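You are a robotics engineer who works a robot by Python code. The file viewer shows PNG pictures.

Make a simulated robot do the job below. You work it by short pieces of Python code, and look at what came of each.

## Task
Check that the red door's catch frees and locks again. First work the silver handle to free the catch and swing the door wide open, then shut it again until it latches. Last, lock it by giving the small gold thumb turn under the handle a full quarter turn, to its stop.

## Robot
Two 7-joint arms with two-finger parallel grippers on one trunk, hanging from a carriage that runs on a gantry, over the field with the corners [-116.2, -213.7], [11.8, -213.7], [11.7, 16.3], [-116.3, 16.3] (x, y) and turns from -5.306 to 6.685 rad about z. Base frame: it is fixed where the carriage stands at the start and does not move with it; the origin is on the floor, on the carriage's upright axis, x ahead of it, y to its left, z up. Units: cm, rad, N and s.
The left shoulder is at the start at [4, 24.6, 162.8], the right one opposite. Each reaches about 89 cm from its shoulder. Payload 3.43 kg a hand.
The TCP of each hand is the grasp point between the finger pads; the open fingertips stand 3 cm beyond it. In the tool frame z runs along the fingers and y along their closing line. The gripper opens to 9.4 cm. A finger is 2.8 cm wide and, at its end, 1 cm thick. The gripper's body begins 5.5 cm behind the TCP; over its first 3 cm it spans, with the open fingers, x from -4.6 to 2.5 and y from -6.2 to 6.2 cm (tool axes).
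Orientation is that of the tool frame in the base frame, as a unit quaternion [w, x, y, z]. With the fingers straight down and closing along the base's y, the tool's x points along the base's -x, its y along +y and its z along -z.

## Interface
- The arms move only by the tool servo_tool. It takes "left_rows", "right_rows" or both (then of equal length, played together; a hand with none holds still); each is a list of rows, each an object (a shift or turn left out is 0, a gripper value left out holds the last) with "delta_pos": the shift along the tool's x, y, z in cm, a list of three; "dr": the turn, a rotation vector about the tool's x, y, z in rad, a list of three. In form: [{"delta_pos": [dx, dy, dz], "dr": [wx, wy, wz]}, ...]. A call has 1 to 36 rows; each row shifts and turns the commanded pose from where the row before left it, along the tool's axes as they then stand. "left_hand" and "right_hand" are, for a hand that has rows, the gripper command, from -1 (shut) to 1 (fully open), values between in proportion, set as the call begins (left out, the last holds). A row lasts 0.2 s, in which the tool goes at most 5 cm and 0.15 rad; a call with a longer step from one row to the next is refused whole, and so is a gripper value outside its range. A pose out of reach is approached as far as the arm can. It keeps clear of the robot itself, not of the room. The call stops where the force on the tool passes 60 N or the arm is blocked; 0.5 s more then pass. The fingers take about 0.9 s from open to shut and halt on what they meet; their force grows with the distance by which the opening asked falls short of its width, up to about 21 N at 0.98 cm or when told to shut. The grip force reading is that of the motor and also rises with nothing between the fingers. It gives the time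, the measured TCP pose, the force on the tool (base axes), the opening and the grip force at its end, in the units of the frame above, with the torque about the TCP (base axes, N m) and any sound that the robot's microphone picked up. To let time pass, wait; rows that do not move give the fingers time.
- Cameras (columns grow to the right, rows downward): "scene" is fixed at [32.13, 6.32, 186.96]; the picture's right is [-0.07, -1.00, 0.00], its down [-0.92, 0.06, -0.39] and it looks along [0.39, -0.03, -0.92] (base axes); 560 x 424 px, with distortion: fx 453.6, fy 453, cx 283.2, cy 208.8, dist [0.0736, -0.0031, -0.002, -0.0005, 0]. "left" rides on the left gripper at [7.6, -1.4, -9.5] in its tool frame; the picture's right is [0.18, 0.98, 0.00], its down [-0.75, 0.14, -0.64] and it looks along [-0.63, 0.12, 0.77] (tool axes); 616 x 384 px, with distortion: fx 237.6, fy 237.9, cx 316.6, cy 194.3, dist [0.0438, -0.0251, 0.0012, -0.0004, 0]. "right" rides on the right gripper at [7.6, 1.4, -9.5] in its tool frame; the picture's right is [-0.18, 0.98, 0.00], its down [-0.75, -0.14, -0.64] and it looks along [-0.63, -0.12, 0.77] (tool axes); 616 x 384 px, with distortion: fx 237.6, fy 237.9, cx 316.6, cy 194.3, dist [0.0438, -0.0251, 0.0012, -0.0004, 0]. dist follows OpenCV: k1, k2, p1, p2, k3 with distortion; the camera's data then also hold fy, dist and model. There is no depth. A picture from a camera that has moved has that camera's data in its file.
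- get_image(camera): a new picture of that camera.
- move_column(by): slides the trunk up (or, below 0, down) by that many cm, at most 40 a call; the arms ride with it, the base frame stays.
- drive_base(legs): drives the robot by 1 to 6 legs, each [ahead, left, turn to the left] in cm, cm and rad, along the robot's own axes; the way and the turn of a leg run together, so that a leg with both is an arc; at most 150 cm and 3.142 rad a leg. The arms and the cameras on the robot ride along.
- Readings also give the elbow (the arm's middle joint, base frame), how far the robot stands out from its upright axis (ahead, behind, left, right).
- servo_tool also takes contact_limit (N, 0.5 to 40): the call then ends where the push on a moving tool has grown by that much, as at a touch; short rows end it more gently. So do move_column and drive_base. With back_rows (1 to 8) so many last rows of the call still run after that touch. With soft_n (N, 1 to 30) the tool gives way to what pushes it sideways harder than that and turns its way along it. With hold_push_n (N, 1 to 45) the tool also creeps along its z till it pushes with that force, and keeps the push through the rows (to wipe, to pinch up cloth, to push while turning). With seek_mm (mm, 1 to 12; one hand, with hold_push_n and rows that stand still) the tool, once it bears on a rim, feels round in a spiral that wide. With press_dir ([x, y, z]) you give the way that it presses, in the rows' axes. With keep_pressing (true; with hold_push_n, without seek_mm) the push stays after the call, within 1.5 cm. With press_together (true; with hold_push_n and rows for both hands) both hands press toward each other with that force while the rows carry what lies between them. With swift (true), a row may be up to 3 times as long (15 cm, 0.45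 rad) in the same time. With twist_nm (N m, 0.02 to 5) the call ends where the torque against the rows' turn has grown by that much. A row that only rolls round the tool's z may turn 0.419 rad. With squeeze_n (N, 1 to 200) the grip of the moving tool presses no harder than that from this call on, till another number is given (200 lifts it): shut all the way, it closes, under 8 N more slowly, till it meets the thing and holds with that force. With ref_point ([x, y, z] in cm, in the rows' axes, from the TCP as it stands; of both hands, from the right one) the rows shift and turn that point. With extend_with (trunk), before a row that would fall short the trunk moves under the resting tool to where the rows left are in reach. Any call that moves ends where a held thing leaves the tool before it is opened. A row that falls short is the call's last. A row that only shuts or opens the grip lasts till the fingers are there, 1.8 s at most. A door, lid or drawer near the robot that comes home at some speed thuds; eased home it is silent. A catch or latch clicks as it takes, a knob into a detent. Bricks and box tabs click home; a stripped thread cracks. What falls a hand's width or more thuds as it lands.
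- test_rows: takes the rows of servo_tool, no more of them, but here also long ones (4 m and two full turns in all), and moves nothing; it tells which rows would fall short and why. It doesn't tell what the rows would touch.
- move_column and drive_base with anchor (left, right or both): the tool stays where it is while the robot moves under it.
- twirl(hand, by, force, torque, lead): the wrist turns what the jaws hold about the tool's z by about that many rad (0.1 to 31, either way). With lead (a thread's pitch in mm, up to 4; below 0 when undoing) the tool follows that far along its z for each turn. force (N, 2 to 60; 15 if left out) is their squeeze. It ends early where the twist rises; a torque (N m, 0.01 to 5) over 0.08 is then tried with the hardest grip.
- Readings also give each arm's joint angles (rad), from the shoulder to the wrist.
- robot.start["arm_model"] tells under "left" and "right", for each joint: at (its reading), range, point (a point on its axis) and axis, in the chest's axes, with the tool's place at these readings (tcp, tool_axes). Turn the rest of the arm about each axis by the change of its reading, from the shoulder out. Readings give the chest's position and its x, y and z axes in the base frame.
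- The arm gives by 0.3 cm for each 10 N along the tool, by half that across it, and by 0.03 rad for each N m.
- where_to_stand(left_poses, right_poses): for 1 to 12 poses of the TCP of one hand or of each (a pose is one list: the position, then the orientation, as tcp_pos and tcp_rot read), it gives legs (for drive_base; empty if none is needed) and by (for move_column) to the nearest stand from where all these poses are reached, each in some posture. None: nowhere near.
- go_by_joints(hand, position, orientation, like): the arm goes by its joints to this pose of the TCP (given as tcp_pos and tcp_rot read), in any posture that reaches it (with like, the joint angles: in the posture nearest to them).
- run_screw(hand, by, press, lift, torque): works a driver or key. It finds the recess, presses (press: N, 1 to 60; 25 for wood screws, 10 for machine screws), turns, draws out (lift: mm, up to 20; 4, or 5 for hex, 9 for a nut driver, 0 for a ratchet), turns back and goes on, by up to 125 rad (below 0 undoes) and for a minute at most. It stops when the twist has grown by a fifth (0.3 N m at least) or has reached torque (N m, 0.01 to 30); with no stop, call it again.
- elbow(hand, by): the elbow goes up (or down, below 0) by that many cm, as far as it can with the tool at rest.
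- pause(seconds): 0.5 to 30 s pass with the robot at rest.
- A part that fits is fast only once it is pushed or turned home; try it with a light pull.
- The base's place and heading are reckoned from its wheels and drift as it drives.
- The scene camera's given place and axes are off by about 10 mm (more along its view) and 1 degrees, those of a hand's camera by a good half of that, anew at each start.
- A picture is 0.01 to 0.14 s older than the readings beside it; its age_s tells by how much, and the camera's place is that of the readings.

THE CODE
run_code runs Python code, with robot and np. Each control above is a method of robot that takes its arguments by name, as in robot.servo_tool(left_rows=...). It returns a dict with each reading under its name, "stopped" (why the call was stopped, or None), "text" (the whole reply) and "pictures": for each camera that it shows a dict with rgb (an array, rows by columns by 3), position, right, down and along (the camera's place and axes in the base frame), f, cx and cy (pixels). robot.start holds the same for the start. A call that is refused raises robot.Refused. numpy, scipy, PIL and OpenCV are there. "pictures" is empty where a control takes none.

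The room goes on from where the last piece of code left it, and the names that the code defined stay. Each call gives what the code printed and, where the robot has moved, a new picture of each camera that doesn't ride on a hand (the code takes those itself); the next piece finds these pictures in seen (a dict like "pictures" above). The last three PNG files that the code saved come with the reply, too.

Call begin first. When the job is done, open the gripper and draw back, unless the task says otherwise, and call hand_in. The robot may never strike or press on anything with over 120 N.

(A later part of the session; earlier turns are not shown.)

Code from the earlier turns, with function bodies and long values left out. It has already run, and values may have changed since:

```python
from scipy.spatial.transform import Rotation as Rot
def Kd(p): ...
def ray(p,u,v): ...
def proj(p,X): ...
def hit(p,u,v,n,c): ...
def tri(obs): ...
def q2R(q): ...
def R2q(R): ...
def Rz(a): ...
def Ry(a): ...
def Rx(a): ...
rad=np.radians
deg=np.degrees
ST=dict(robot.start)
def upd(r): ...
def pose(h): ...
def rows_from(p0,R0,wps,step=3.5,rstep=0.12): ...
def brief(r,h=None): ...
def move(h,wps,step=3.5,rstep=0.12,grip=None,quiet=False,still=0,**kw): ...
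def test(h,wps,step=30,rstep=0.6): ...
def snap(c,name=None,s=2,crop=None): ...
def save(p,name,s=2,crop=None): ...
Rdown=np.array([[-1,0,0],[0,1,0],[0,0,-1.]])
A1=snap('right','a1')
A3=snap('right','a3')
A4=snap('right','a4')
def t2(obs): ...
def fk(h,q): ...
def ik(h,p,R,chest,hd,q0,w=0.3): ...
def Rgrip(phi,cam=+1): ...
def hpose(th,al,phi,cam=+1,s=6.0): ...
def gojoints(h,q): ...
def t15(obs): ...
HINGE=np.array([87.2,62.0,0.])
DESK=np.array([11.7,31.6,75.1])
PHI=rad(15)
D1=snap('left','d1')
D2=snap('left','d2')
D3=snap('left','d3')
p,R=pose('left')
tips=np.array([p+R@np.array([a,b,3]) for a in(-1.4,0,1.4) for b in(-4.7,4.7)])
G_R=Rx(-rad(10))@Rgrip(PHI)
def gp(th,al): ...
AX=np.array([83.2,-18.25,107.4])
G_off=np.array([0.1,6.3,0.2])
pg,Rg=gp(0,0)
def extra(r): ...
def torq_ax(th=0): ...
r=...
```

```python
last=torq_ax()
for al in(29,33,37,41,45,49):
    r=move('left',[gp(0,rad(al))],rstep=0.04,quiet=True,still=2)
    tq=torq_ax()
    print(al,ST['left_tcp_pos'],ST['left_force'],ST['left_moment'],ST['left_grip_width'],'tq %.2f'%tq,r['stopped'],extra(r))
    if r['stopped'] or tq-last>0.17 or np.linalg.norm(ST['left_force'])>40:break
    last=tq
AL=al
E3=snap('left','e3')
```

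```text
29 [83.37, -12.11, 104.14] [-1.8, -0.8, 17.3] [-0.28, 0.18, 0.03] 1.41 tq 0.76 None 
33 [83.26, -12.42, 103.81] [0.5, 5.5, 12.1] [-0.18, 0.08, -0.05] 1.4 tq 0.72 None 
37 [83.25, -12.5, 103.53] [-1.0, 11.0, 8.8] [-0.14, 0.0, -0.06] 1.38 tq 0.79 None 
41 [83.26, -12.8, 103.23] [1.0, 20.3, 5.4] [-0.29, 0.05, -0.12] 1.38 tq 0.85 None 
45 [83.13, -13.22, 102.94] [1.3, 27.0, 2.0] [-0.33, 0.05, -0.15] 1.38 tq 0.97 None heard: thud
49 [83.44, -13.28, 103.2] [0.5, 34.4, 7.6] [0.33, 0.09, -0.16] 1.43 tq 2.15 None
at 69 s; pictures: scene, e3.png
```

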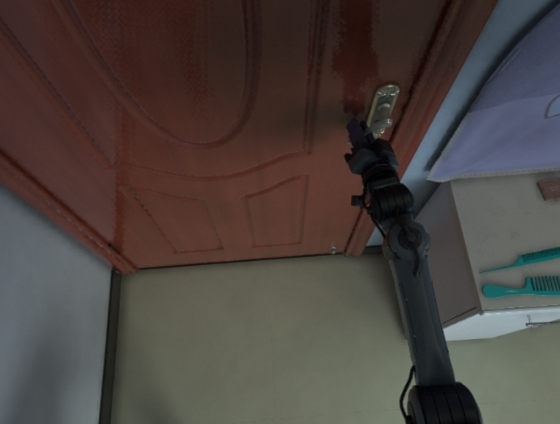

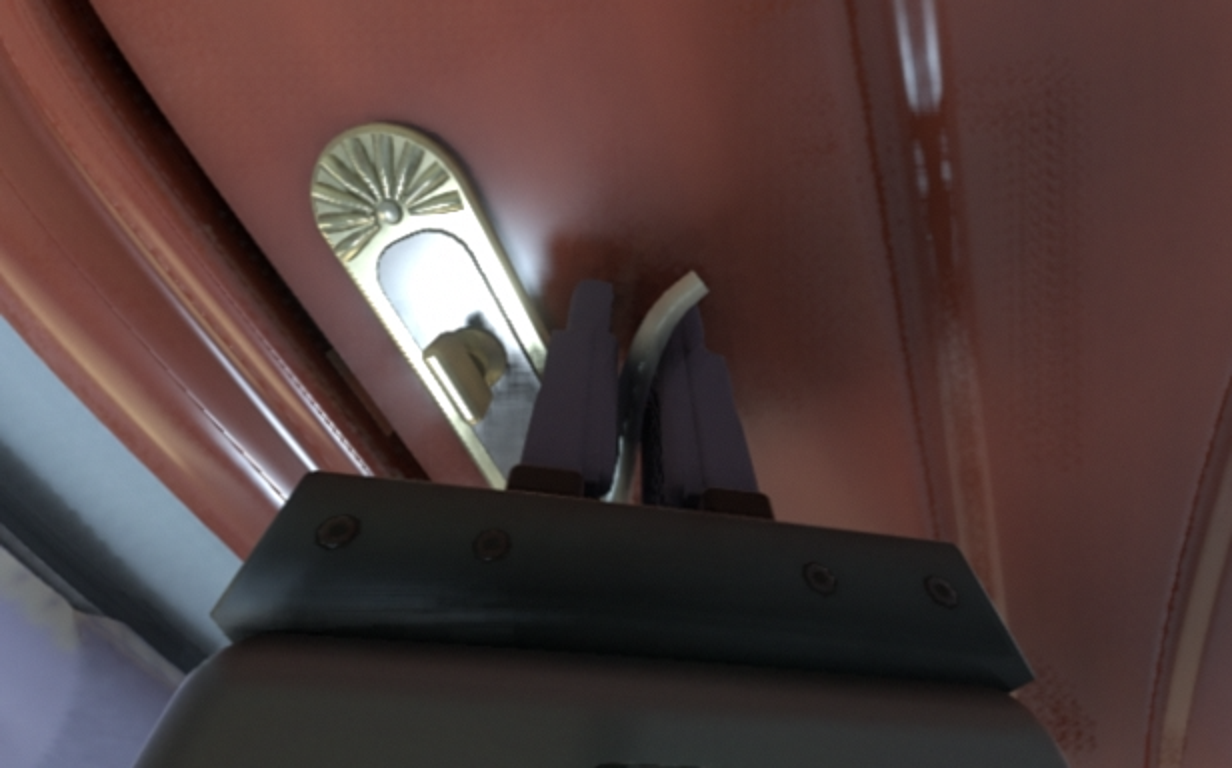

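```python
def rel(h,Rw,center,shift=(0,0,0),n=1,still=2,**kw):
    # rigid world-frame step (turn Rw about center, then shift), split into n rows
    p,R=pose(h);rv=Rot.from_matrix(Rw).as_rotvec();wps=[]
    for i in range(1,n+1):
        Ri=Rot.from_rotvec(rv*i/n).as_matrix()
        wps.append((center+Ri@(p-center)+np.array(shift)*i/n,Ri@R))
    return move(h,wps,step=4.9,rstep=0.149,quiet=True,still=still,**kw)
def line(tag,r,h='left'):
    print(tag,ST[h+'_tcp_pos'],'F',ST[h+'_force'],'M',ST[h+'_moment'],'w',ST[h+'_grip_width'],r['stopped'],extra(r))
r=rel('left',Rx(rad(4)),AX,(0,0.15,-0.15),n=2);line('ease',r);print(torq_ax())
TH=0
for i in range(3):
    r=rel('left',Rz(-rad(0.6)),HINGE,n=2,contact_limit=20);TH+=0.6;line(TH,r)
    if r['stopped'] or ST['left_force'][0]>18:break
E4=snap('left','e4')
```

```text
ease [83.44, -13.24, 103.21] F [0.4, 30.1, 4.5] M [-0.56, 0.08, -0.18] w 1.4 None 
0.9266400000000035
0.6 [82.7, -13.32, 103.16] F [3.2, 29.3, 4.2] M [-0.46, 0.08, -0.19] w 1.4 None 
1.2 [81.8, -13.13, 103.21] F [2.4, 30.2, 4.1] M [-0.5, 0.04, -0.17] w 1.4 None 
1.7999999999999998 [81.06, -13.1, 103.23] F [2.8, 30.2, 3.7] M [-0.53, 0.06, -0.19] w 1.4 None
at 73 s; pictures: scene, e4.png
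```

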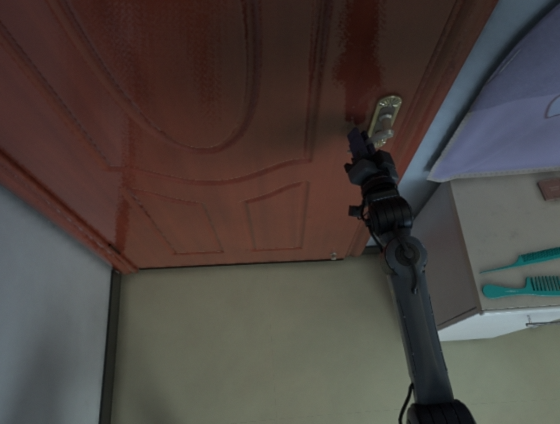

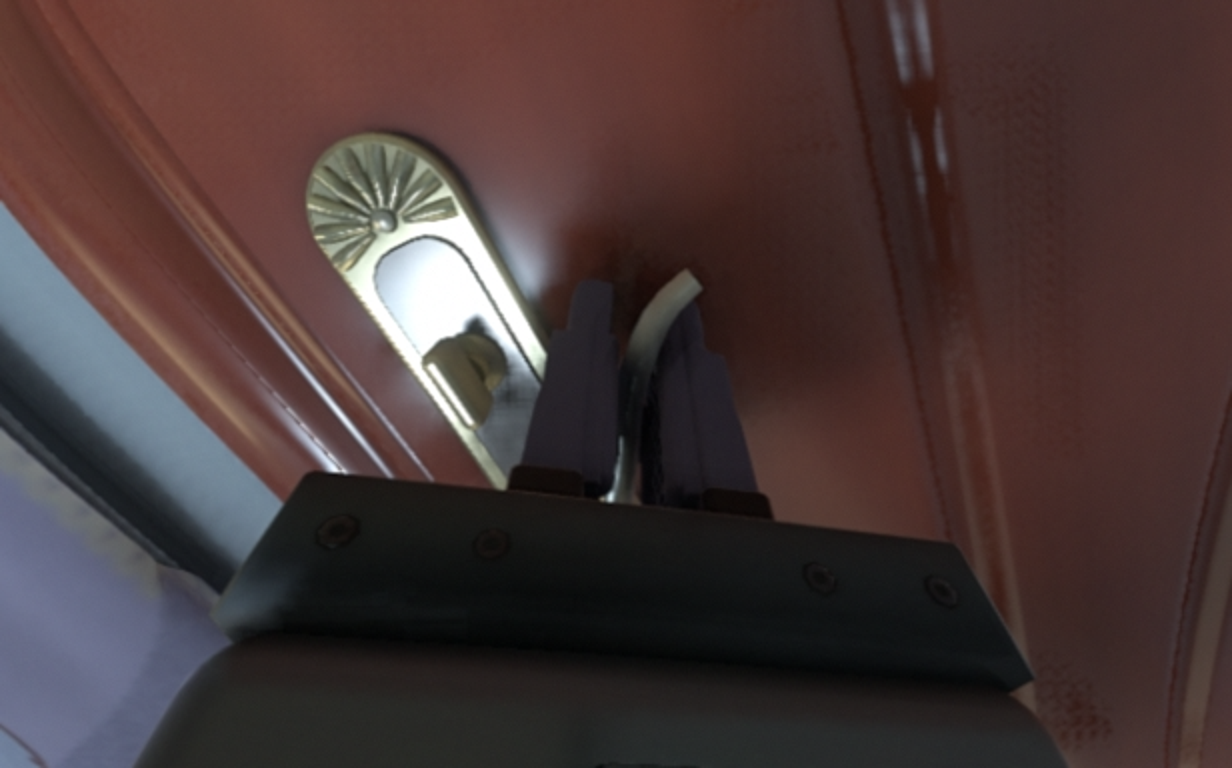

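```python
r=rel('left',np.eye(3),AX,(0,0.25,-0.05));line('relieve',r)
for i in range(3):
    r=rel('left',Rz(-rad(2)),HINGE,n=4);TH+=2;line(TH,r)
    if r['stopped']:break
def axis_now(): return HINGE+Rz(-rad(TH))@(AX-HINGE), Rz(-rad(TH))@np.array([1.,0,0])
AL=45
for i in range(5):
    a,d=axis_now();F=np.array(ST['left_force']);p,R=pose('left')
    u=p-a;u-=d*(u@d);u/=np.linalg.norm(u)
    r=rel('left',Rot.from_rotvec(d*rad(8)).as_matrix(),a,u*np.clip((F@u)*0.01,-.2,.2),n=3);AL-=8;line(AL,r);print('   tq %.2f'%torq_ax(rad(TH)))
    if r['stopped']:break
E5=snap('left','e5')
```

```text
relieve [81.06, -13.1, 103.23] F [3.7, 26.2, 3.6] M [-0.5, 0.11, -0.12] w 1.4 None 
3.8 [78.51, -12.96, 103.19] F [4.6, 26.2, 3.8] M [-0.44, 0.12, -0.12] w 1.4 None 
5.8 [75.93, -12.52, 103.24] F [4.6, 25.0, 6.6] M [-0.46, 0.22, -0.12] w 1.41 None 
7.8 [73.45, -11.99, 103.22] F [5.2, 25.1, 5.5] M [-0.45, 0.11, -0.16] w 1.41 None 
37 [73.45, -11.55, 103.81] F [4.8, 23.3, 5.0] M [-0.39, 0.07, -0.15] w 1.4 None 
   tq 0.73
29 [73.53, -11.08, 104.7] F [4.7, 22.5, 5.0] M [-0.39, 0.05, -0.15] w 1.4 None 
   tq 0.53
21 [73.68, -10.74, 105.51] F [3.9, 21.4, 6.8] M [-0.32, 0.19, -0.04] w 1.4 None 
   tq 0.50
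13 [73.72, -10.44, 106.4] F [3.9, 18.1, 8.2] M [-0.34, 0.16, -0.15] w 1.4 None 
   tq 0.37
5 [73.68, -10.48, 107.35] F [3.2, 15.9, 8.5] M [-0.34, 0.17, -0.12] w 1.4 None 
   tq 0.21
at 83 s; pictures: scene, e5.png
```

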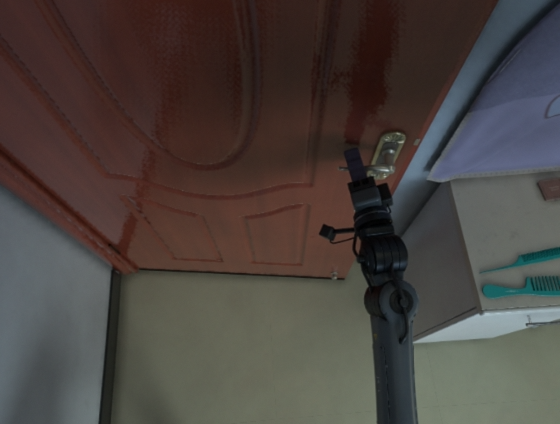

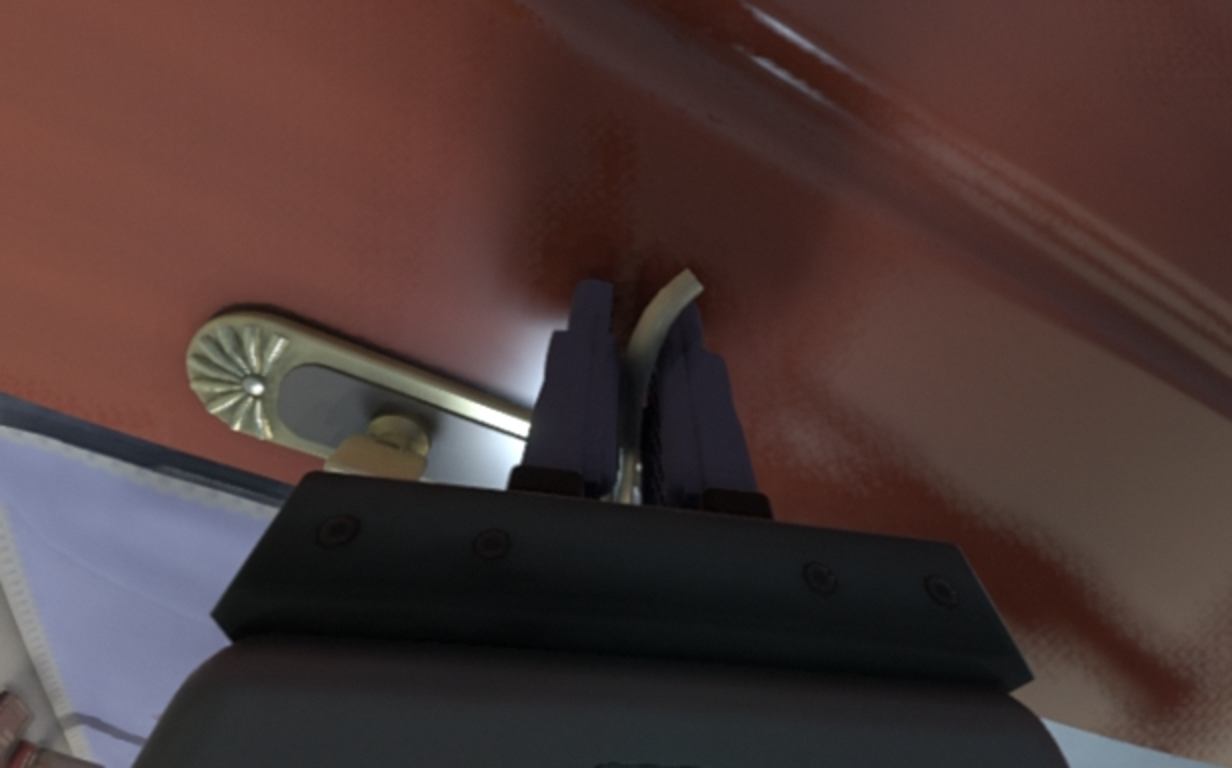

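```python
LOG=[]
def swing(to,step=3.0,n=4,fmax=28,**kw):
    global TH
    while abs(to-TH)>1e-6:
        d=float(np.clip(to-TH,-step,step))
        p,R=pose('left');F=np.array(ST['left_force'])
        u=p-HINGE;u[2]=0;u/=np.linalg.norm(u)
        r=rel('left',Rz(-rad(d)),HINGE,u*np.clip((F@u)*0.03,-.5,.5),n=n,**kw);TH+=d
        p,R=pose('left');F=np.array(ST['left_force']);u=p-HINGE;u[2]=0;rr=np.linalg.norm(u);u/=rr;t=np.array([u[1],-u[0],0])
        LOG.append((TH,p,R,F))
        print('TH %.1f'%TH,p,'r %.2f Frad %.1f Ftan %.1f Fz %.1f'%(rr,F@u,F@t,F[2]),'M',ST['left_moment'],'w',ST['left_grip_width'],'elb',ST['left_elbow'],r['stopped'],extra(r))
        if r['stopped'] or np.linalg.norm(F)>fmax or 'out of reach' in r['text']:return False
    return True
r=rel('left',np.eye(3),AX,(0.05,0.4,0.0));line('relieve',r)
ok=swing(16)
if ok:
    r=upd(robot.drive_base(legs=[[-17,3,0]],anchor='left'));brief(r,'left')
E6=snap('left','e6')
```

```text
relieve [73.67, -10.48, 107.34] F [2.8, 10.2, 8.7] M [-0.31, 0.16, 0.0] w 1.4 None 
TH 10.8 [ 69.98  -9.68 107.33] r 73.72 Frad -4.7 Ftan -1.0 Fz 9.7 M [-0.34, 0.1, -0.1] w 1.41 elb [15.44, -8.37, 103.29] None 
TH 13.8 [ 66.35  -8.57 107.31] r 73.59 Frad -2.9 Ftan -0.8 Fz 10.2 M [-0.31, 0.22, 0.07] w 1.41 elb [11.33, -5.99, 103.62] None 
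TH 16.0 [ 63.67  -7.85 107.32] r 73.71 Frad -0.4 Ftan 0.7 Fz 9.5 M [-0.31, 0.13, 0.01] w 1.41 elb [8.44, -4.56, 103.96] None 
t=92.5 stopped=None
 left: pos [63.68, -7.92, 107.3] rot [0.547, 0.461, 0.57, 0.404] F [-0.4, -0.4, 7.6] M [-0.23, 0.04, -0.13] w 1.41 gf 20.9
   q [0.386, 0.262, -0.129, 1.354, -0.037, -0.215, -1.018] elbow [8.54, -5.07, 106.26]
 base [-11.19, -37.93, -0.007] chest [-10.85, -37.9, 135.99] out [77.5, 25.1, 40.8, 34.2]
at 93 s; pictures: scene, e6.png
```

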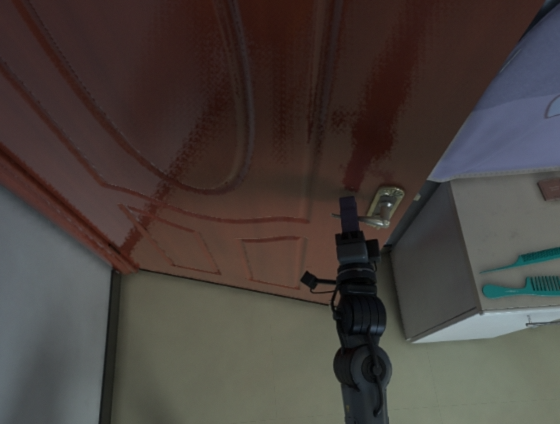

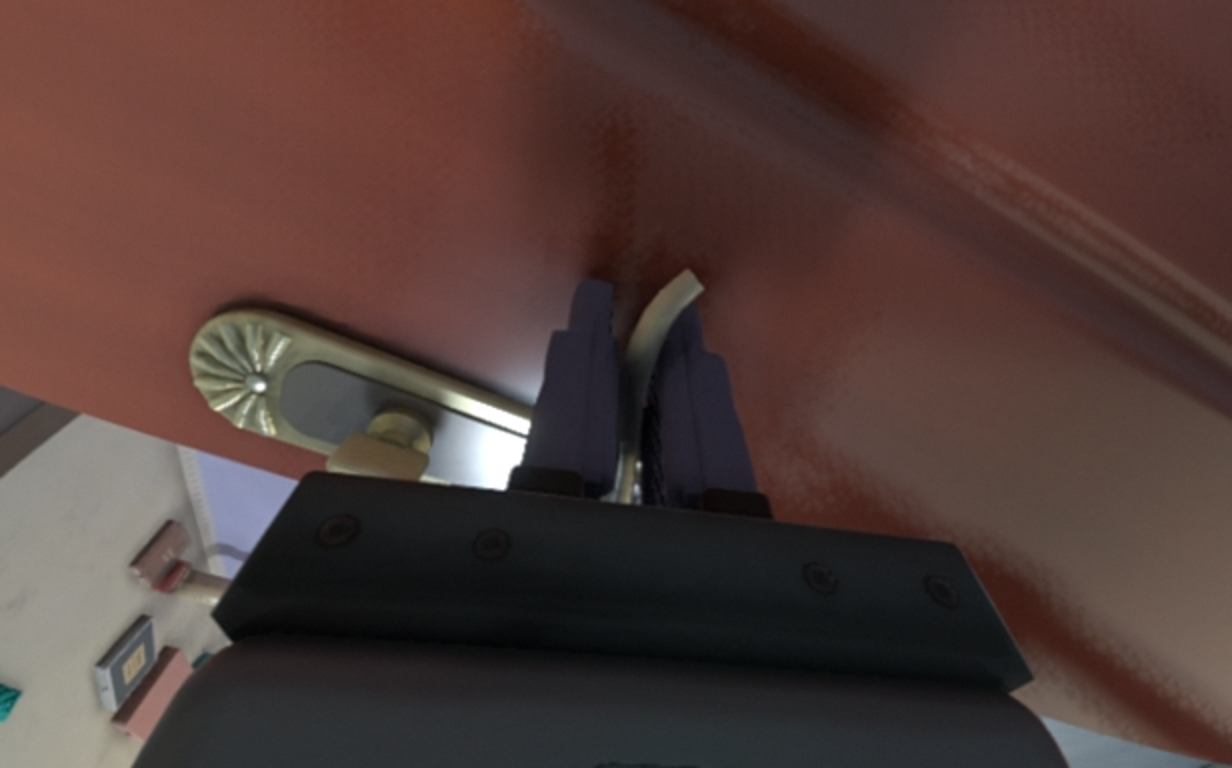

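```python
ok=swing(32,step=4,n=5)
if ok:
    r=upd(robot.drive_base(legs=[[-18,12,0]],anchor='left'));brief(r,'left')
    ok=not r['stopped'] and swing(48,step=4,n=5)
if ok:
    r=upd(robot.drive_base(legs=[[-14,18,0]],anchor='left'));brief(r)
E7=snap('left','e7',1.5);E8=snap('right','e8',1.5)
```

```text
TH 20.0 [ 58.92  -6.08 107.46] r 73.72 Frad -1.1 Ftan -1.2 Fz 4.1 M [0.14, 0.11, -0.02] w 1.4 elb [4.04, -2.31, 105.86] None 
TH 24.0 [ 54.15  -4.06 107.32] r 73.87 Frad 0.6 Ftan -0.3 Fz 4.4 M [-0.02, 0.04, 0.1] w 1.4 elb [-0.35, 1.34, 106.02] None 
TH 28.0 [ 49.6   -1.5  107.48] r 73.80 Frad -1.1 Ftan -0.5 Fz 3.6 M [0.05, 0.06, 0.07] w 1.4 elb [-4.69, 4.17, 106.86] None 
TH 32.0 [ 45.22   1.12 107.35] r 73.95 Frad 3.3 Ftan -0.1 Fz 6.0 M [-0.07, 0.01, 0.07] w 1.4 elb [-8.66, 6.84, 108.29] None 
t=103.9 stopped=None
 left: pos [45.25, 1.09, 107.37] rot [0.599, 0.536, 0.498, 0.325] F [-0.8, -0.8, 5.9] M [0.02, 0.08, -0.09] w 1.4 gf 20.9
   q [0.429, 0.384, -0.182, 1.307, -0.311, -0.065, -0.876] elbow [-8.5, 10.75, 108.46]
 base [-28.45, -25.93, -0.009] chest [-28.74, -25.94, 135.82] out [77.3, 25.1, 43.7, 34.3]
TH 36.0 [ 41.21   4.34 107.6 ] r 73.75 Frad 0.2 Ftan -0.9 Fz 1.1 M [0.2, -0.08, 0.09] w 1.4 elb [-12.13, 14.7, 108.21] None 
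TH 40.0 [ 37.16   7.47 107.43] r 74.01 Frad 1.7 Ftan -0.5 Fz 2.9 M [0.09, -0.03, 0.07] w 1.4 elb [-15.32, 17.57, 108.87] None 
TH 44.0 [ 33.46  11.1  107.45] r 74.02 Frad 1.3 Ftan 0.4 Fz 2.6 M [0.07, -0.09, 0.04] w 1.4 elb [-18.26, 20.33, 110.9] None 
TH 48.0 [ 30.03  14.8  107.49] r 74.14 Frad -0.3 Ftan -0.8 Fz 2.7 M [0.03, -0.05, -0.04] w 1.4 elb [-20.39, 22.85, 112.59] None 
t=115.5 stopped=None
 left: pos [30.03, 14.79, 107.49] rot [0.637, 0.601, 0.418, 0.241] F [0.3, 1.7, 3.0] M [0.07, -0.07, 0.0] w 1.4 gf 21.5
   q [0.511, 0.454, -0.278, 1.227, -0.518, 0.124, -0.829] elbow [-20.76, 30.39, 110.68]
 right: pos [-10.58, -34.76, 98.14] rot [0.411, -0.046, 0.91, -0.036] F [0.0, -0.5, -0.6] M [0.03, -0.02, 0.0] w 9.41 gf 0.0
   q [-0.81, 0.122, 0.009, 2.471, 0.038, -0.815, -0.024] elbow [-61.04, -36.77, 110.67]
 base [-42.42, -8.04, -0.003] chest [-42.58, -8.02, 135.98] out [76.0, 25.2, 46.1, 34.2]
at 115 s; pictures: scene, e7.png, e8.png
```

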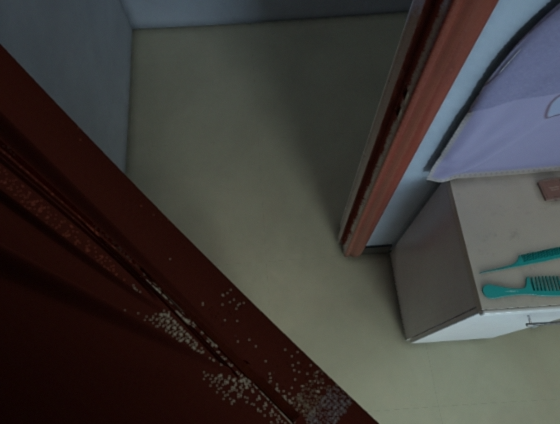

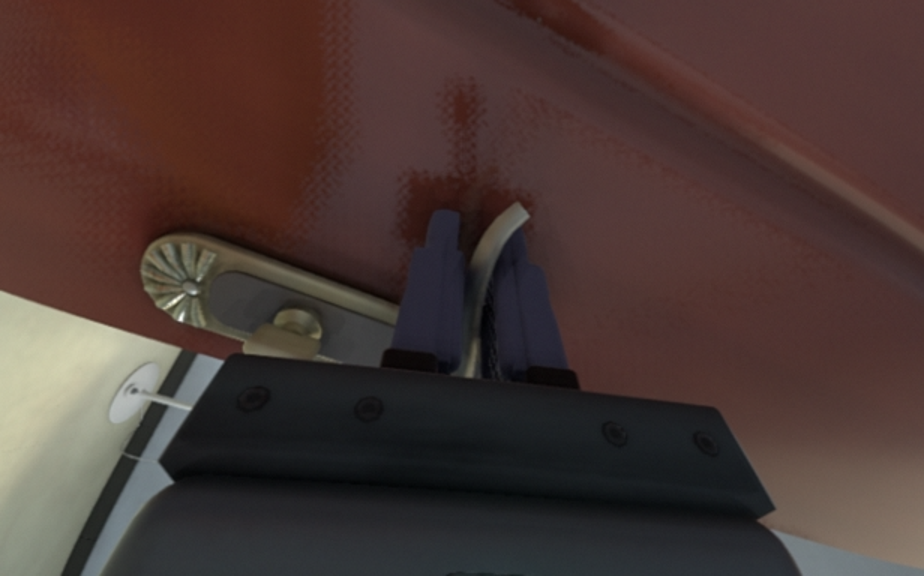

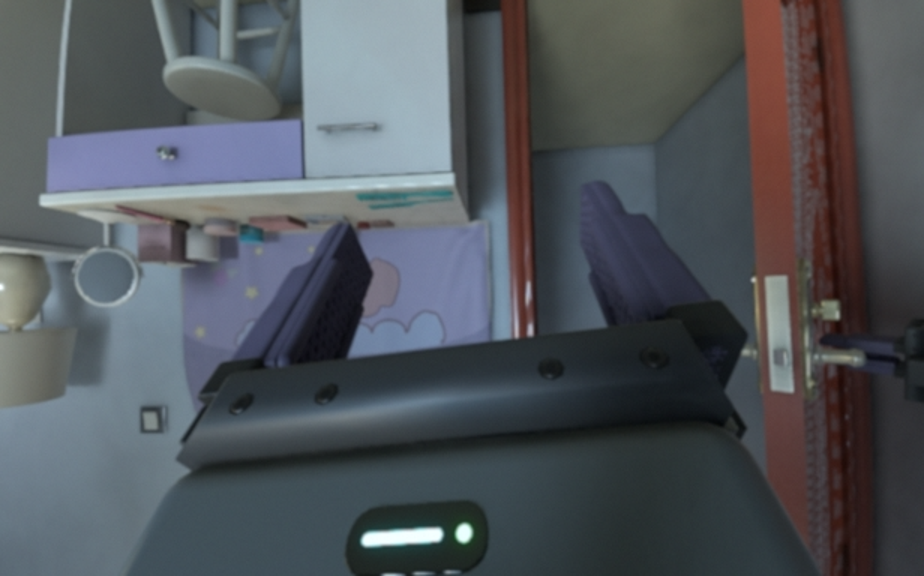

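```python
pR0,RR0=pose('right');pR0=pR0-np.array(ST['chest position'])
T=[([-2,-22,98],Rz(rad(60))@Ry(-rad(25))@Rdown)]
t=test('right',T)
r=move('right',T)
ok=swing(56,step=4,n=5)
F1=snap('right','f1')
print(proj(F1,DESK)*2)
```

```text
every row is in reach
t=117.7 stopped=None
 right: pos [-2.04, -22.03, 98.01] rot [0.186, -0.485, 0.848, 0.107] F [0.5, -0.1, -0.3] M [0.0, 0.0, 0.01] w 9.41 gf 0.0
   q [0.478, 0.698, -0.649, 2.054, -1.468, -0.595, 1.328] elbow [-23.93, -53.07, 113.07]
 base [-42.41, -8.05, -0.003] chest [-42.59, -8.06, 136.01] out [76.0, 9.4, 46.0, 53.1]
 EXTRA: right joints allow a turn about the tool's z of: [1.571, -4.363]
TH 52.0 [ 26.86  18.88 107.45] r 74.16 Frad -2.2 Ftan 1.2 Fz -1.3 M [0.03, 0.01, 0.02] w 1.4 elb [-22.8, 33.92, 111.05] None 
TH 56.0 [ 24.03  23.3  107.57] r 74.08 Frad 4.4 Ftan 0.3 Fz 2.0 M [0.04, -0.02, 0.15] w 1.4 elb [-24.52, 36.81, 112.63] None 
[[785.254 383.216]]
at 121 s; pictures: scene, f1.png
```

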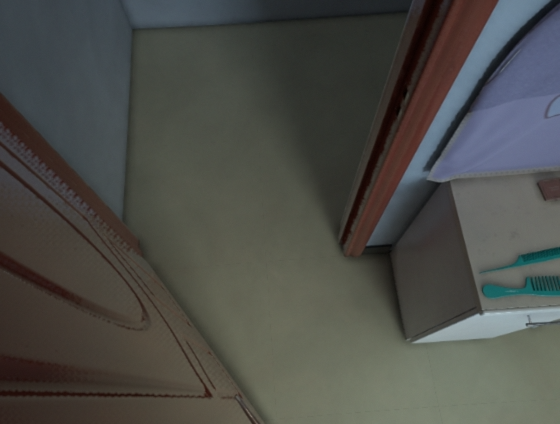

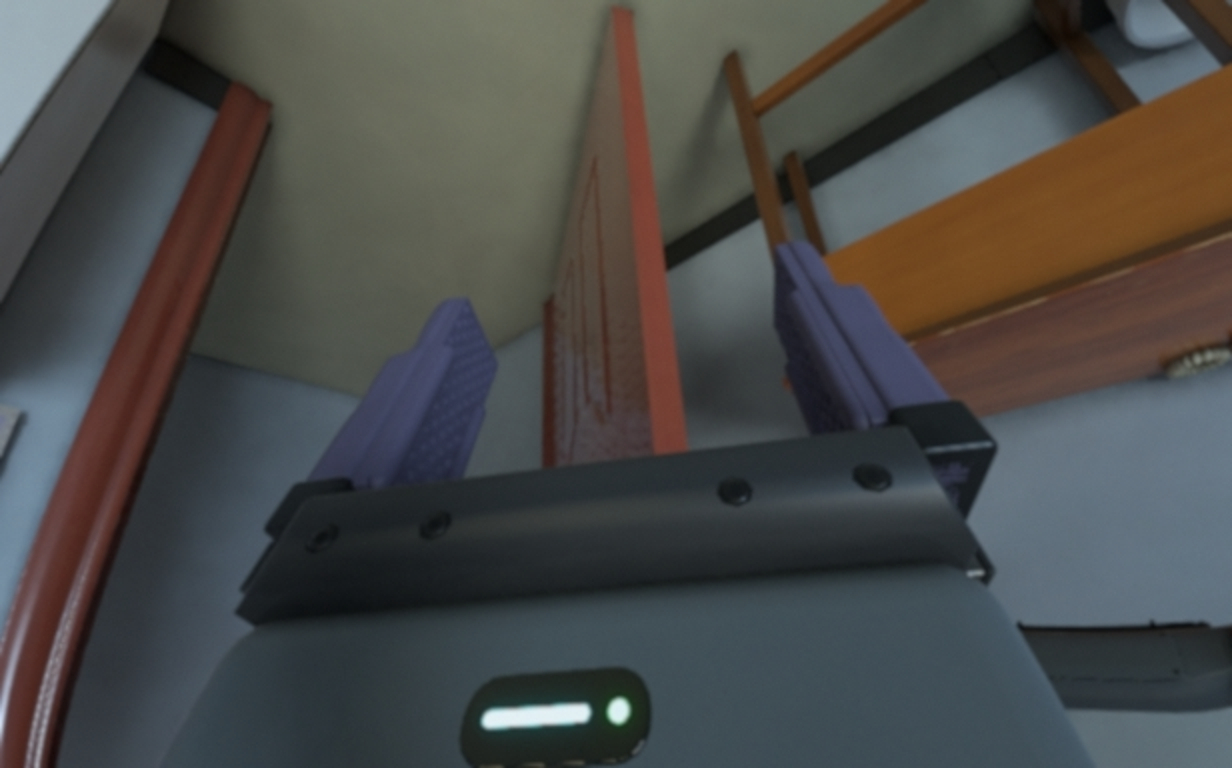

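```python
T=[([-9,-13,96],Rz(rad(68))@Ry(-rad(35))@Rdown)]
t=test('right',T)
r=move('right',T)
ok=swing(64,step=2,n=3,contact_limit=8)
F2=snap('right','f2')
print(proj(F2,DESK)*2)
edge=HINGE+Rz(-rad(TH))@np.array([0.7,-85,75.1]);print(edge,proj(F2,edge)*2)
```

```text
every row is in reach
t=122.5 stopped=None
 right: pos [-8.86, -12.92, 96.13] rot [0.248, -0.531, 0.793, 0.169] F [-0.5, -0.1, -0.3] M [0.01, -0.01, 0.03] w 9.41 gf 0.1
   q [0.415, 0.719, -0.913, 2.18, -1.056, -0.656, 1.129] elbow [-25.86, -53.08, 112.14]
 base [-42.41, -8.05, -0.003] chest [-42.52, -8.06, 135.96] out [69.8, 9.4, 54.7, 53.1]
 EXTRA: right joints allow a turn about the tool's z of: [1.92, -4.363]
TH 58.0 [ 22.58  25.45 107.5 ] r 74.24 Frad 1.2 Ftan 1.5 Fz 1.1 M [0.02, 0.07, -0.1] w 1.4 elb [-25.36, 38.29, 113.47] None 
TH 60.0 [ 21.31  27.63 107.42] r 74.32 Frad 1.2 Ftan 0.1 Fz 3.7 M [-0.01, 0.02, 0.1] w 1.4 elb [-25.48, 39.61, 114.6] None 
TH 62.0 [ 20.17  29.92 107.44] r 74.31 Frad 2.8 Ftan -0.5 Fz 4.0 M [0.0, 0.02, -0.07] w 1.4 elb [-25.85, 40.67, 116.05] None 
TH 64.0 [ 19.04  32.28 107.44] r 74.36 Frad -0.3 Ftan -0.0 Fz 3.0 M [-0.08, -0.04, -0.05] w 1.4 elb [-25.58, 41.93, 117.38] None 
[[655.2   332.079]]
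[11.109 24.109 75.1  ] [[630.531 313.794]]
at 129 s; pictures: scene, f2.png
```

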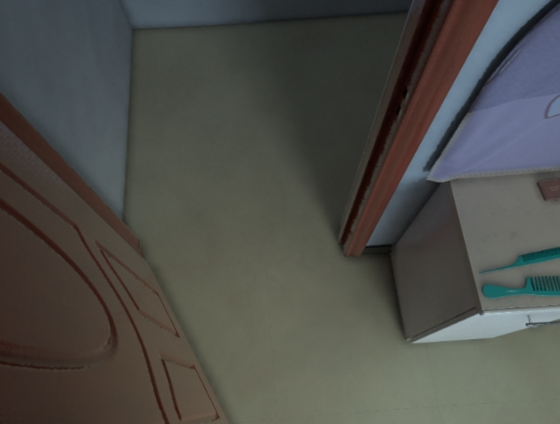

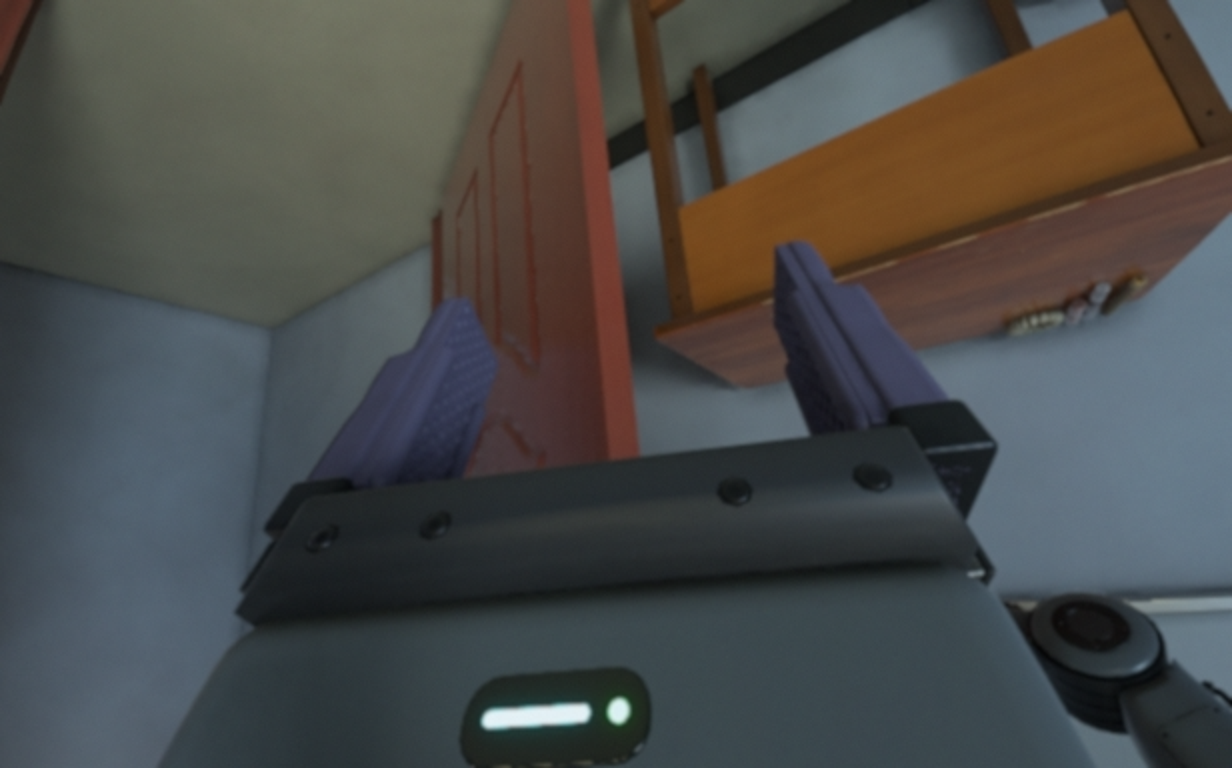

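```python
ok=swing(66.3,step=0.8,n=2,contact_limit=5)
F3=snap('right','f3')
r=upd(robot.pause(seconds=1.5));line('rest',r)
edge=HINGE+Rz(-rad(TH))@np.array([0.7,-85,75.1]);print(edge,proj(F3,edge)*2)
Sop=snap('scene')
a=hit(Sop,150,270,[0,0,1],0.8)
save(Sop,'sop',3,(80,200,300,424))
```

```text
TH 64.8 [ 18.62  33.33 107.37] r 74.33 Frad 1.0 Ftan -0.4 Fz 3.9 M [0.01, 0.0, 0.05] w 1.4 elb [-24.98, 42.48, 117.8] None 
TH 65.6 [ 18.39  34.24 107.41] r 74.20 Frad 0.8 Ftan -0.6 Fz -0.2 M [0.05, -0.05, 0.08] w 1.4 elb [-25.22, 42.86, 118.76] None 
TH 66.3 [ 17.97  35.14 107.38] r 74.26 Frad -1.1 Ftan 0.8 Fz -0.6 M [-0.03, -0.01, -0.11] w 1.4 elb [-24.58, 42.79, 119.44] stopped in row 4 (left hand): the force on the tool changed by as much as was asked; the commanded pose now lies on the row's line, as far along as the tool got stopped in row 4 (left hand): the force on the tool changed by as much as was asked; the commanded pose now lies on the row's line, as far along as the tool got
rest [17.97, 35.14, 107.38] F [0.5, 0.6, -1.0] M [-0.04, -0.02, -0.04] w 1.4 None 
[ 9.65  27.193 75.1  ] [[652.787 317.921]]
at 134 s; pictures: scene, f3.png, sop.png
```

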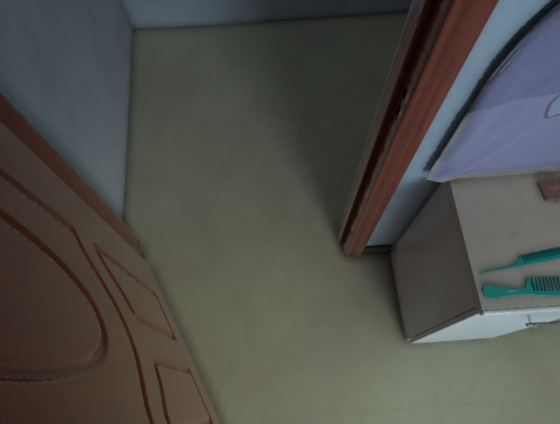

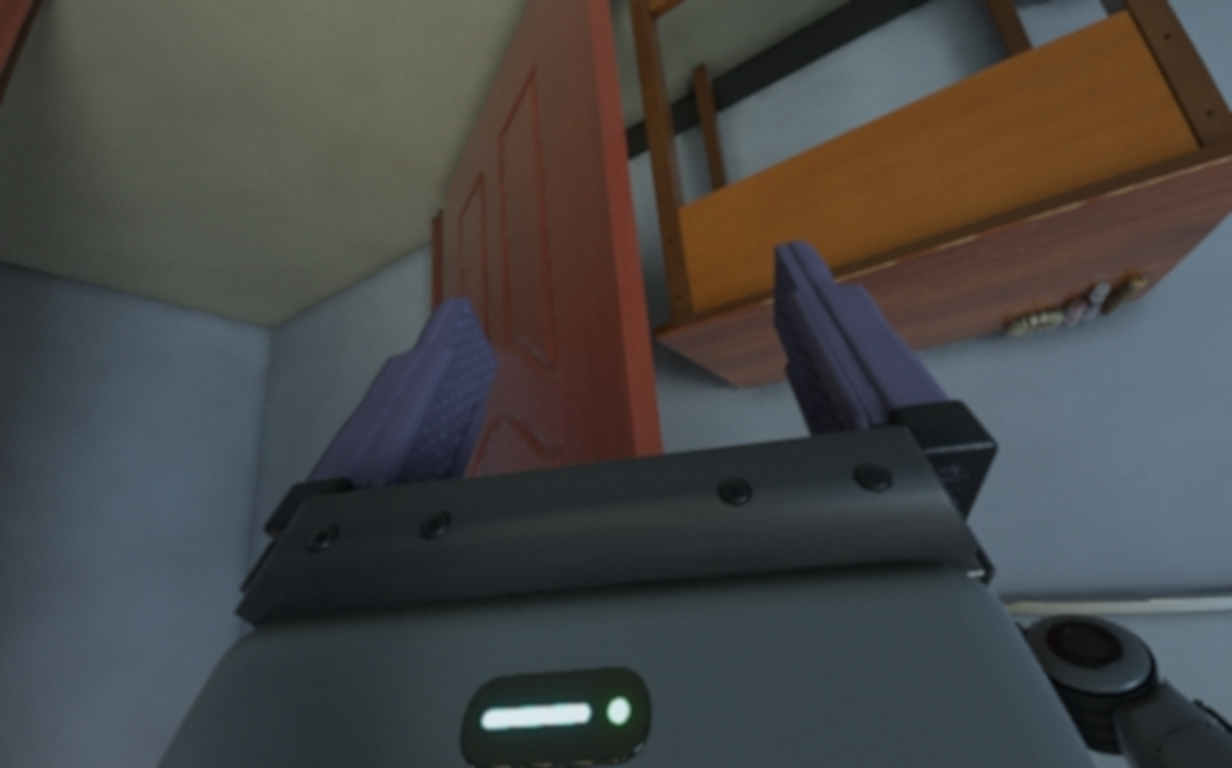

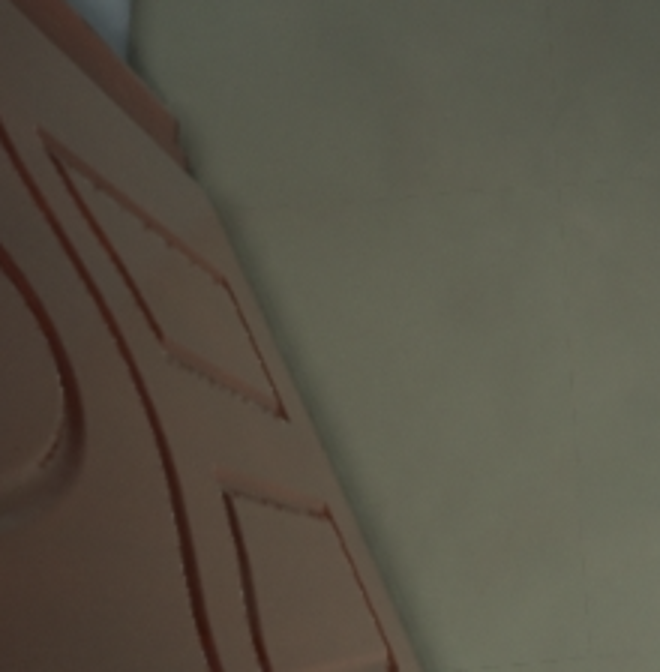

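```python
a=hit(Sop,80+205/3,200+190/3,[0,0,1],0.8);b=hit(Sop,80+415/3,200+670/3,[0,0,1],0.8);d=b-a;print('door angle',deg(np.arctan2(-d[0],-d[1])))
r=move('right',[(np.array(ST['chest position'])+pR0+[2,0,0],RR0)])
ok=swing(48,step=4,n=5)
if ok:
    r=upd(robot.drive_base(legs=[[14,-18,0]],anchor='left'));brief(r,'left')
    ok=not r['stopped'] and swing(32,step=4,n=5)
if ok:
    r=upd(robot.drive_base(legs=[[18,-12,0]],anchor='left'));brief(r,'left')
    ok=not r['stopped'] and swing(16,step=4,n=5)
G1=snap('left','g1',1.5)
brief(r)
```

```text
door angle 65.33790099926733
t=136.5 stopped=None
 right: pos [-8.63, -34.81, 98.23] rot [0.408, -0.047, 0.911, -0.037] F [1.4, 0.0, -0.7] M [-0.02, 0.04, 0.01] w 9.41 gf 0.1
   q [-0.333, 1.063, -0.785, 2.442, 0.801, -0.941, 0.377] elbow [-42.69, -61.44, 117.82]
 base [-42.41, -8.05, -0.003] chest [-42.54, -8.03, 135.82] out [63.4, 9.4, 67.2, 60.7]
 EXTRA: right joints allow a turn about the tool's z of: [2.793, -3.491]
TH 62.3 [ 20.02  30.44 107.41] r 74.22 Frad -6.0 Ftan 0.3 Fz -4.3 M [0.0, -0.06, -0.1] w 1.4 elb [-26.19, 41.37, 115.89] None 
TH 58.3 [ 22.39  25.77 107.42] r 74.25 Frad 1.3 Ftan 0.9 Fz -0.7 M [0.02, 0.02, -0.09] w 1.4 elb [-25.36, 38.76, 113.72] None 
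TH 54.3 [ 25.18  21.52 107.4 ] r 74.06 Frad -1.7 Ftan 1.1 Fz -0.7 M [0.0, 0.0, -0.1] w 1.4 elb [-24.3, 35.78, 112.01] None 
TH 50.3 [ 28.03  17.17 107.44] r 74.23 Frad -2.0 Ftan -0.0 Fz -4.3 M [-0.03, -0.01, 0.03] w 1.4 elb [-22.4, 32.93, 110.64] None 
TH 48.0 [ 30.09  14.88 107.43] r 74.04 Frad -2.9 Ftan -0.4 Fz -0.6 M [0.03, 0.0, -0.02] w 1.4 elb [-20.71, 31.05, 110.65] None 
t=149.8 stopped=None
 left: pos [30.11, 14.85, 107.43] rot [0.638, 0.6, 0.416, 0.243] F [1.1, -0.5, -1.0] M [-0.07, -0.02, 0.04] w 1.4 gf 21.2
   q [0.031, 0.812, 0.066, 1.504, -0.585, 0.403, -0.658] elbow [-20.67, 23.11, 112.82]
 base [-28.34, -26.23, -0.006] chest [-28.6, -26.19, 136.07] out [62.0, 9.4, 60.7, 60.7]
TH 44.0 [ 33.43  11.1  107.56] r 74.04 Frad 0.5 Ftan 1.0 Fz 0.5 M [0.03, 0.06, -0.09] w 1.4 elb [-18.07, 20.93, 110.98] None 
TH 40.0 [ 37.23   7.54 107.36] r 73.91 Frad -1.8 Ftan -0.4 Fz -1.3 M [0.0, 0.01, -0.1] w 1.4 elb [-15.49, 18.19, 109.56] None 
TH 36.0 [ 41.17   4.07 107.35] r 73.99 Frad -3.2 Ftan 0.8 Fz -2.4 M [0.01, -0.11, -0.15] w 1.4 elb [-12.27, 15.1, 108.87] None 
TH 32.0 [ 45.22   1.18 107.45] r 73.90 Frad -2.6 Ftan -0.1 Fz -2.7 M [-0.02, -0.03, 0.1] w 1.41 elb [-8.43, 11.64, 108.83] None 
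t=161.2 stopped=None
 left: pos [45.28, 1.03, 107.45] rot [0.596, 0.537, 0.498, 0.33] F [5.2, 6.7, -5.5] M [-0.02, 0.0, 0.17] w 1.41 gf 21.2
   q [-0.199, 0.679, 0.164, 1.805, -0.323, 0.065, -0.641] elbow [-8.73, 7.77, 109.69]
 base [-10.86, -38.29, -0.006] chest [-10.88, -38.28, 136.03] out [59.4, 9.4, 54.1, 60.6]
TH 28.0 [ 49.84  -1.73 107.41] r 73.87 Frad 1.3 Ftan -1.2 Fz 0.3 M [0.04, 0.1, -0.01] w 1.41 elb [-4.52, 5.53, 107.89] None 
TH 24.0 [ 54.47  -4.14 107.48] r 73.80 Frad 1.9 Ftan -0.3 Fz 2.3 M [0.0, 0.05, -0.1] w 1.41 elb [0.04, 2.95, 106.69] None 
TH 20.0 [ 59.12  -6.16 107.52] r 73.72 Frad 0.9 Ftan 0.7 Fz 2.7 M [-0.01, 0.03, -0.03] w 1.41 elb [4.09, -0.51, 106.69] None 
TH 16.0 [ 63.73  -7.98 107.59] r 73.81 Frad 0.4 Ftan 1.3 Fz 3.0 M [0.0, 0.08, -0.07] w 1.41 elb [8.52, -3.81, 107.52] None 
t=161.2 stopped=None
 left: pos [63.73, -7.98, 107.59] rot [0.546, 0.463, 0.566, 0.41] F [-1.4, 0.0, 3.0] M [0.0, 0.08, -0.07] w 1.41 gf 20.5
   q [0.401, 0.321, -0.206, 1.346, 0.012, -0.208, -0.956] elbow [8.52, -3.81, 107.52]
 right: pos [23.06, -65.01, 98.28] rot [0.409, -0.047, 0.911, -0.037] F [-0.2, -0.7, -0.2] M [0.0, 0.01, 0.0] w 9.41 gf 0.2
   q [-0.332, 1.058, -0.785, 2.438, 0.801, -0.937, 0.375] elbow [-11.28, -91.44, 117.68]
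 base [-10.87, -38.28, -0.006] chest [-10.87, -38.35, 135.92] out [77.6, 9.4, 41.5, 60.7]
at 168 s; pictures: scene, g1.png
```

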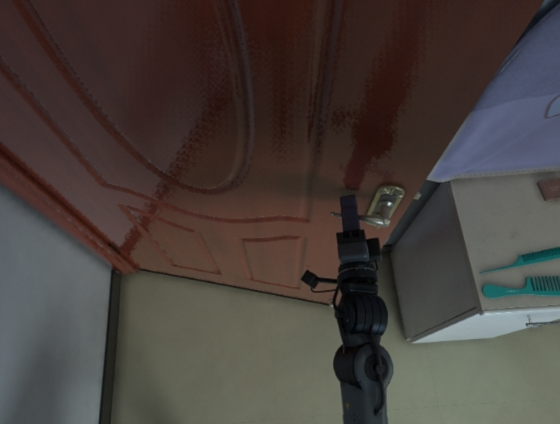

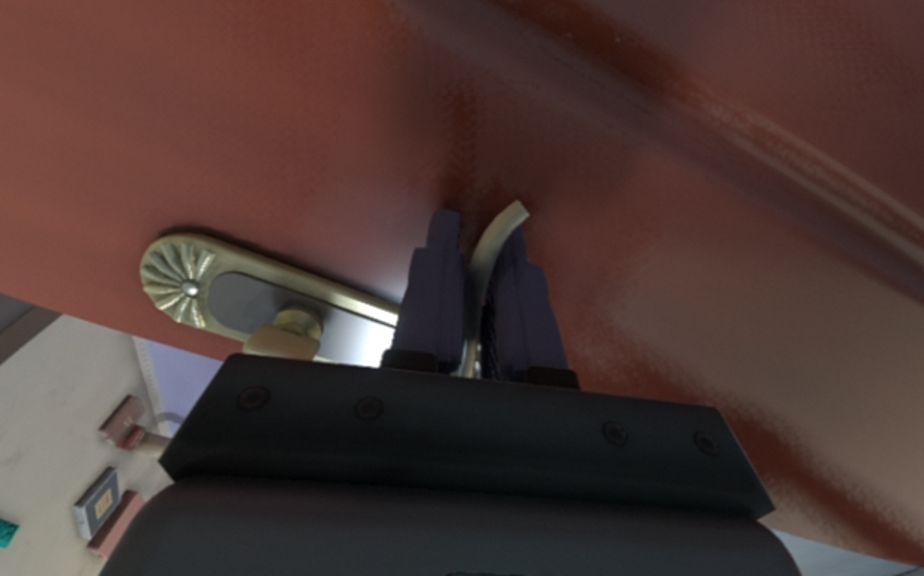

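```python
r=upd(robot.drive_base(legs=[[17,-3,0]],anchor='left'));brief(r,'left')
ok=not r['stopped'] and swing(3,step=3.3,n=5)
if ok: ok=swing(0.2,step=0.4,n=2,contact_limit=15)
G2=snap('left','g2',1.5)
```

```text
t=171.8 stopped=None
 left: pos [63.95, -7.92, 107.42] rot [0.544, 0.461, 0.568, 0.411] F [-0.2, -1.5, 4.0] M [0.03, 0.08, 0.17] w 1.41 gf 21.3
   q [-0.141, 0.464, -0.037, 1.932, 0.045, -0.288, -0.883] elbow [9.64, -2.02, 105.33]
 base [6.3, -41.47, -0.011] chest [6.16, -41.4, 135.88] out [60.7, 9.4, 46.9, 60.7]
TH 12.7 [ 67.88  -9.18 107.43] r 73.76 Frad -1.0 Ftan 1.0 Fz 0.4 M [-0.02, 0.01, 0.14] w 1.41 elb [13.43, -4.18, 104.09] None 
TH 9.4 [ 72.16 -10.23 107.45] r 73.78 Frad -1.2 Ftan 0.1 Fz -0.1 M [0.01, 0.01, 0.18] w 1.41 elb [17.39, -6.64, 104.37] None 
TH 6.1 [ 76.28 -10.92 107.48] r 73.73 Frad -2.2 Ftan 1.3 Fz 0.7 M [0.0, 0.04, 0.04] w 1.41 elb [22.11, -9.31, 104.86] None 
TH 3.0 [ 80.11 -11.36 107.48] r 73.70 Frad -0.6 Ftan 3.6 Fz 1.8 M [-0.01, 0.03, -0.09] w 1.41 elb [26.16, -11.47, 106.25] None 
TH 2.6 [ 80.59 -11.5  107.46] r 73.80 Frad -2.0 Ftan 5.6 Fz 1.9 M [-0.05, -0.03, -0.16] w 1.41 elb [26.38, -11.51, 106.31] None 
TH 2.2 [ 81.4  -11.52 107.44] r 73.75 Frad 0.6 Ftan -0.9 Fz 0.2 M [0.0, 0.0, 0.1] w 1.41 elb [27.13, -11.82, 106.58] None 
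TH 1.8 [ 81.72 -11.52 107.52] r 73.72 Frad -0.2 Ftan 1.6 Fz -0.5 M [-0.03, -0.05, 0.04] w 1.41 elb [27.4, -12.14, 106.9] None 
TH 1.4 [ 82.29 -11.58 107.41] r 73.74 Frad -0.8 Ftan 0.2 Fz 0.7 M [-0.05, 0.02, -0.08] w 1.41 elb [28.13, -12.46, 107.21] None 
TH 1.0 [ 82.83 -11.65 107.47] r 73.78 Frad 2.0 Ftan -1.0 Fz -0.7 M [-0.01, 0.03, 0.07] w 1.41 elb [28.26, -12.74, 107.3] None heard: click
TH 0.6 [ 83.27 -11.61 107.39] r 73.71 Frad 1.1 Ftan 0.0 Fz -0.5 M [0.03, 0.02, 0.06] w 1.41 elb [29.24, -12.93, 107.88] None 
TH 0.2 [ 83.31 -11.61 107.39] r 73.71 Frad 0.4 Ftan 10.4 Fz 3.7 M [-0.03, 0.04, -0.09] w 1.41 elb [29.27, -13.15, 108.17] None
at 185 s; pictures: scene, g2.png
```

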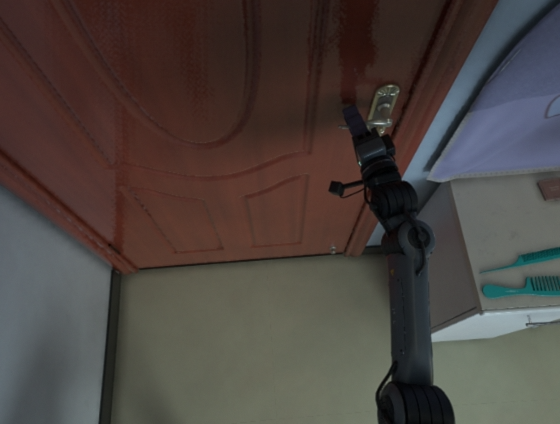

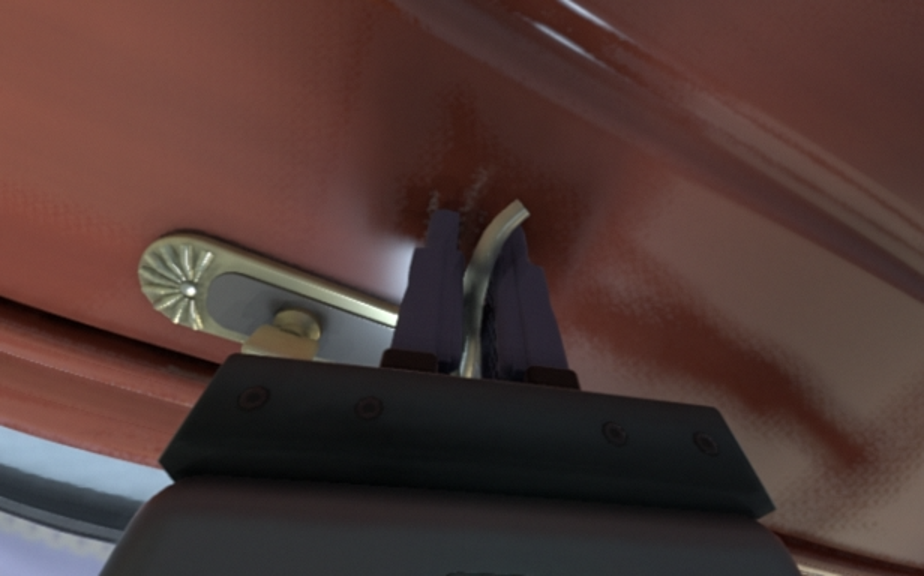

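```python
for i in range(8):
    r=rel('left',np.eye(3),AX,(-0.25,0,0));line('tug',r)
    if ST['left_force'][0]>5:break
G3=snap('left','g3',1.5)
```

```text
tug [83.31, -11.61, 107.39] F [-5.4, -0.5, 0.2] M [-0.01, -0.04, -0.01] w 1.41 None 
tug [83.31, -11.61, 107.39] F [-1.0, -0.2, -0.3] M [-0.01, -0.07, 0.01] w 1.41 None 
tug [83.3, -11.73, 107.44] F [1.2, 0.3, 0.5] M [-0.01, 0.01, -0.09] w 1.41 None 
tug [83.3, -11.73, 107.44] F [7.4, 0.2, -2.2] M [0.01, -0.05, -0.08] w 1.41 None
at 188 s; pictures: scene, g3.png
```

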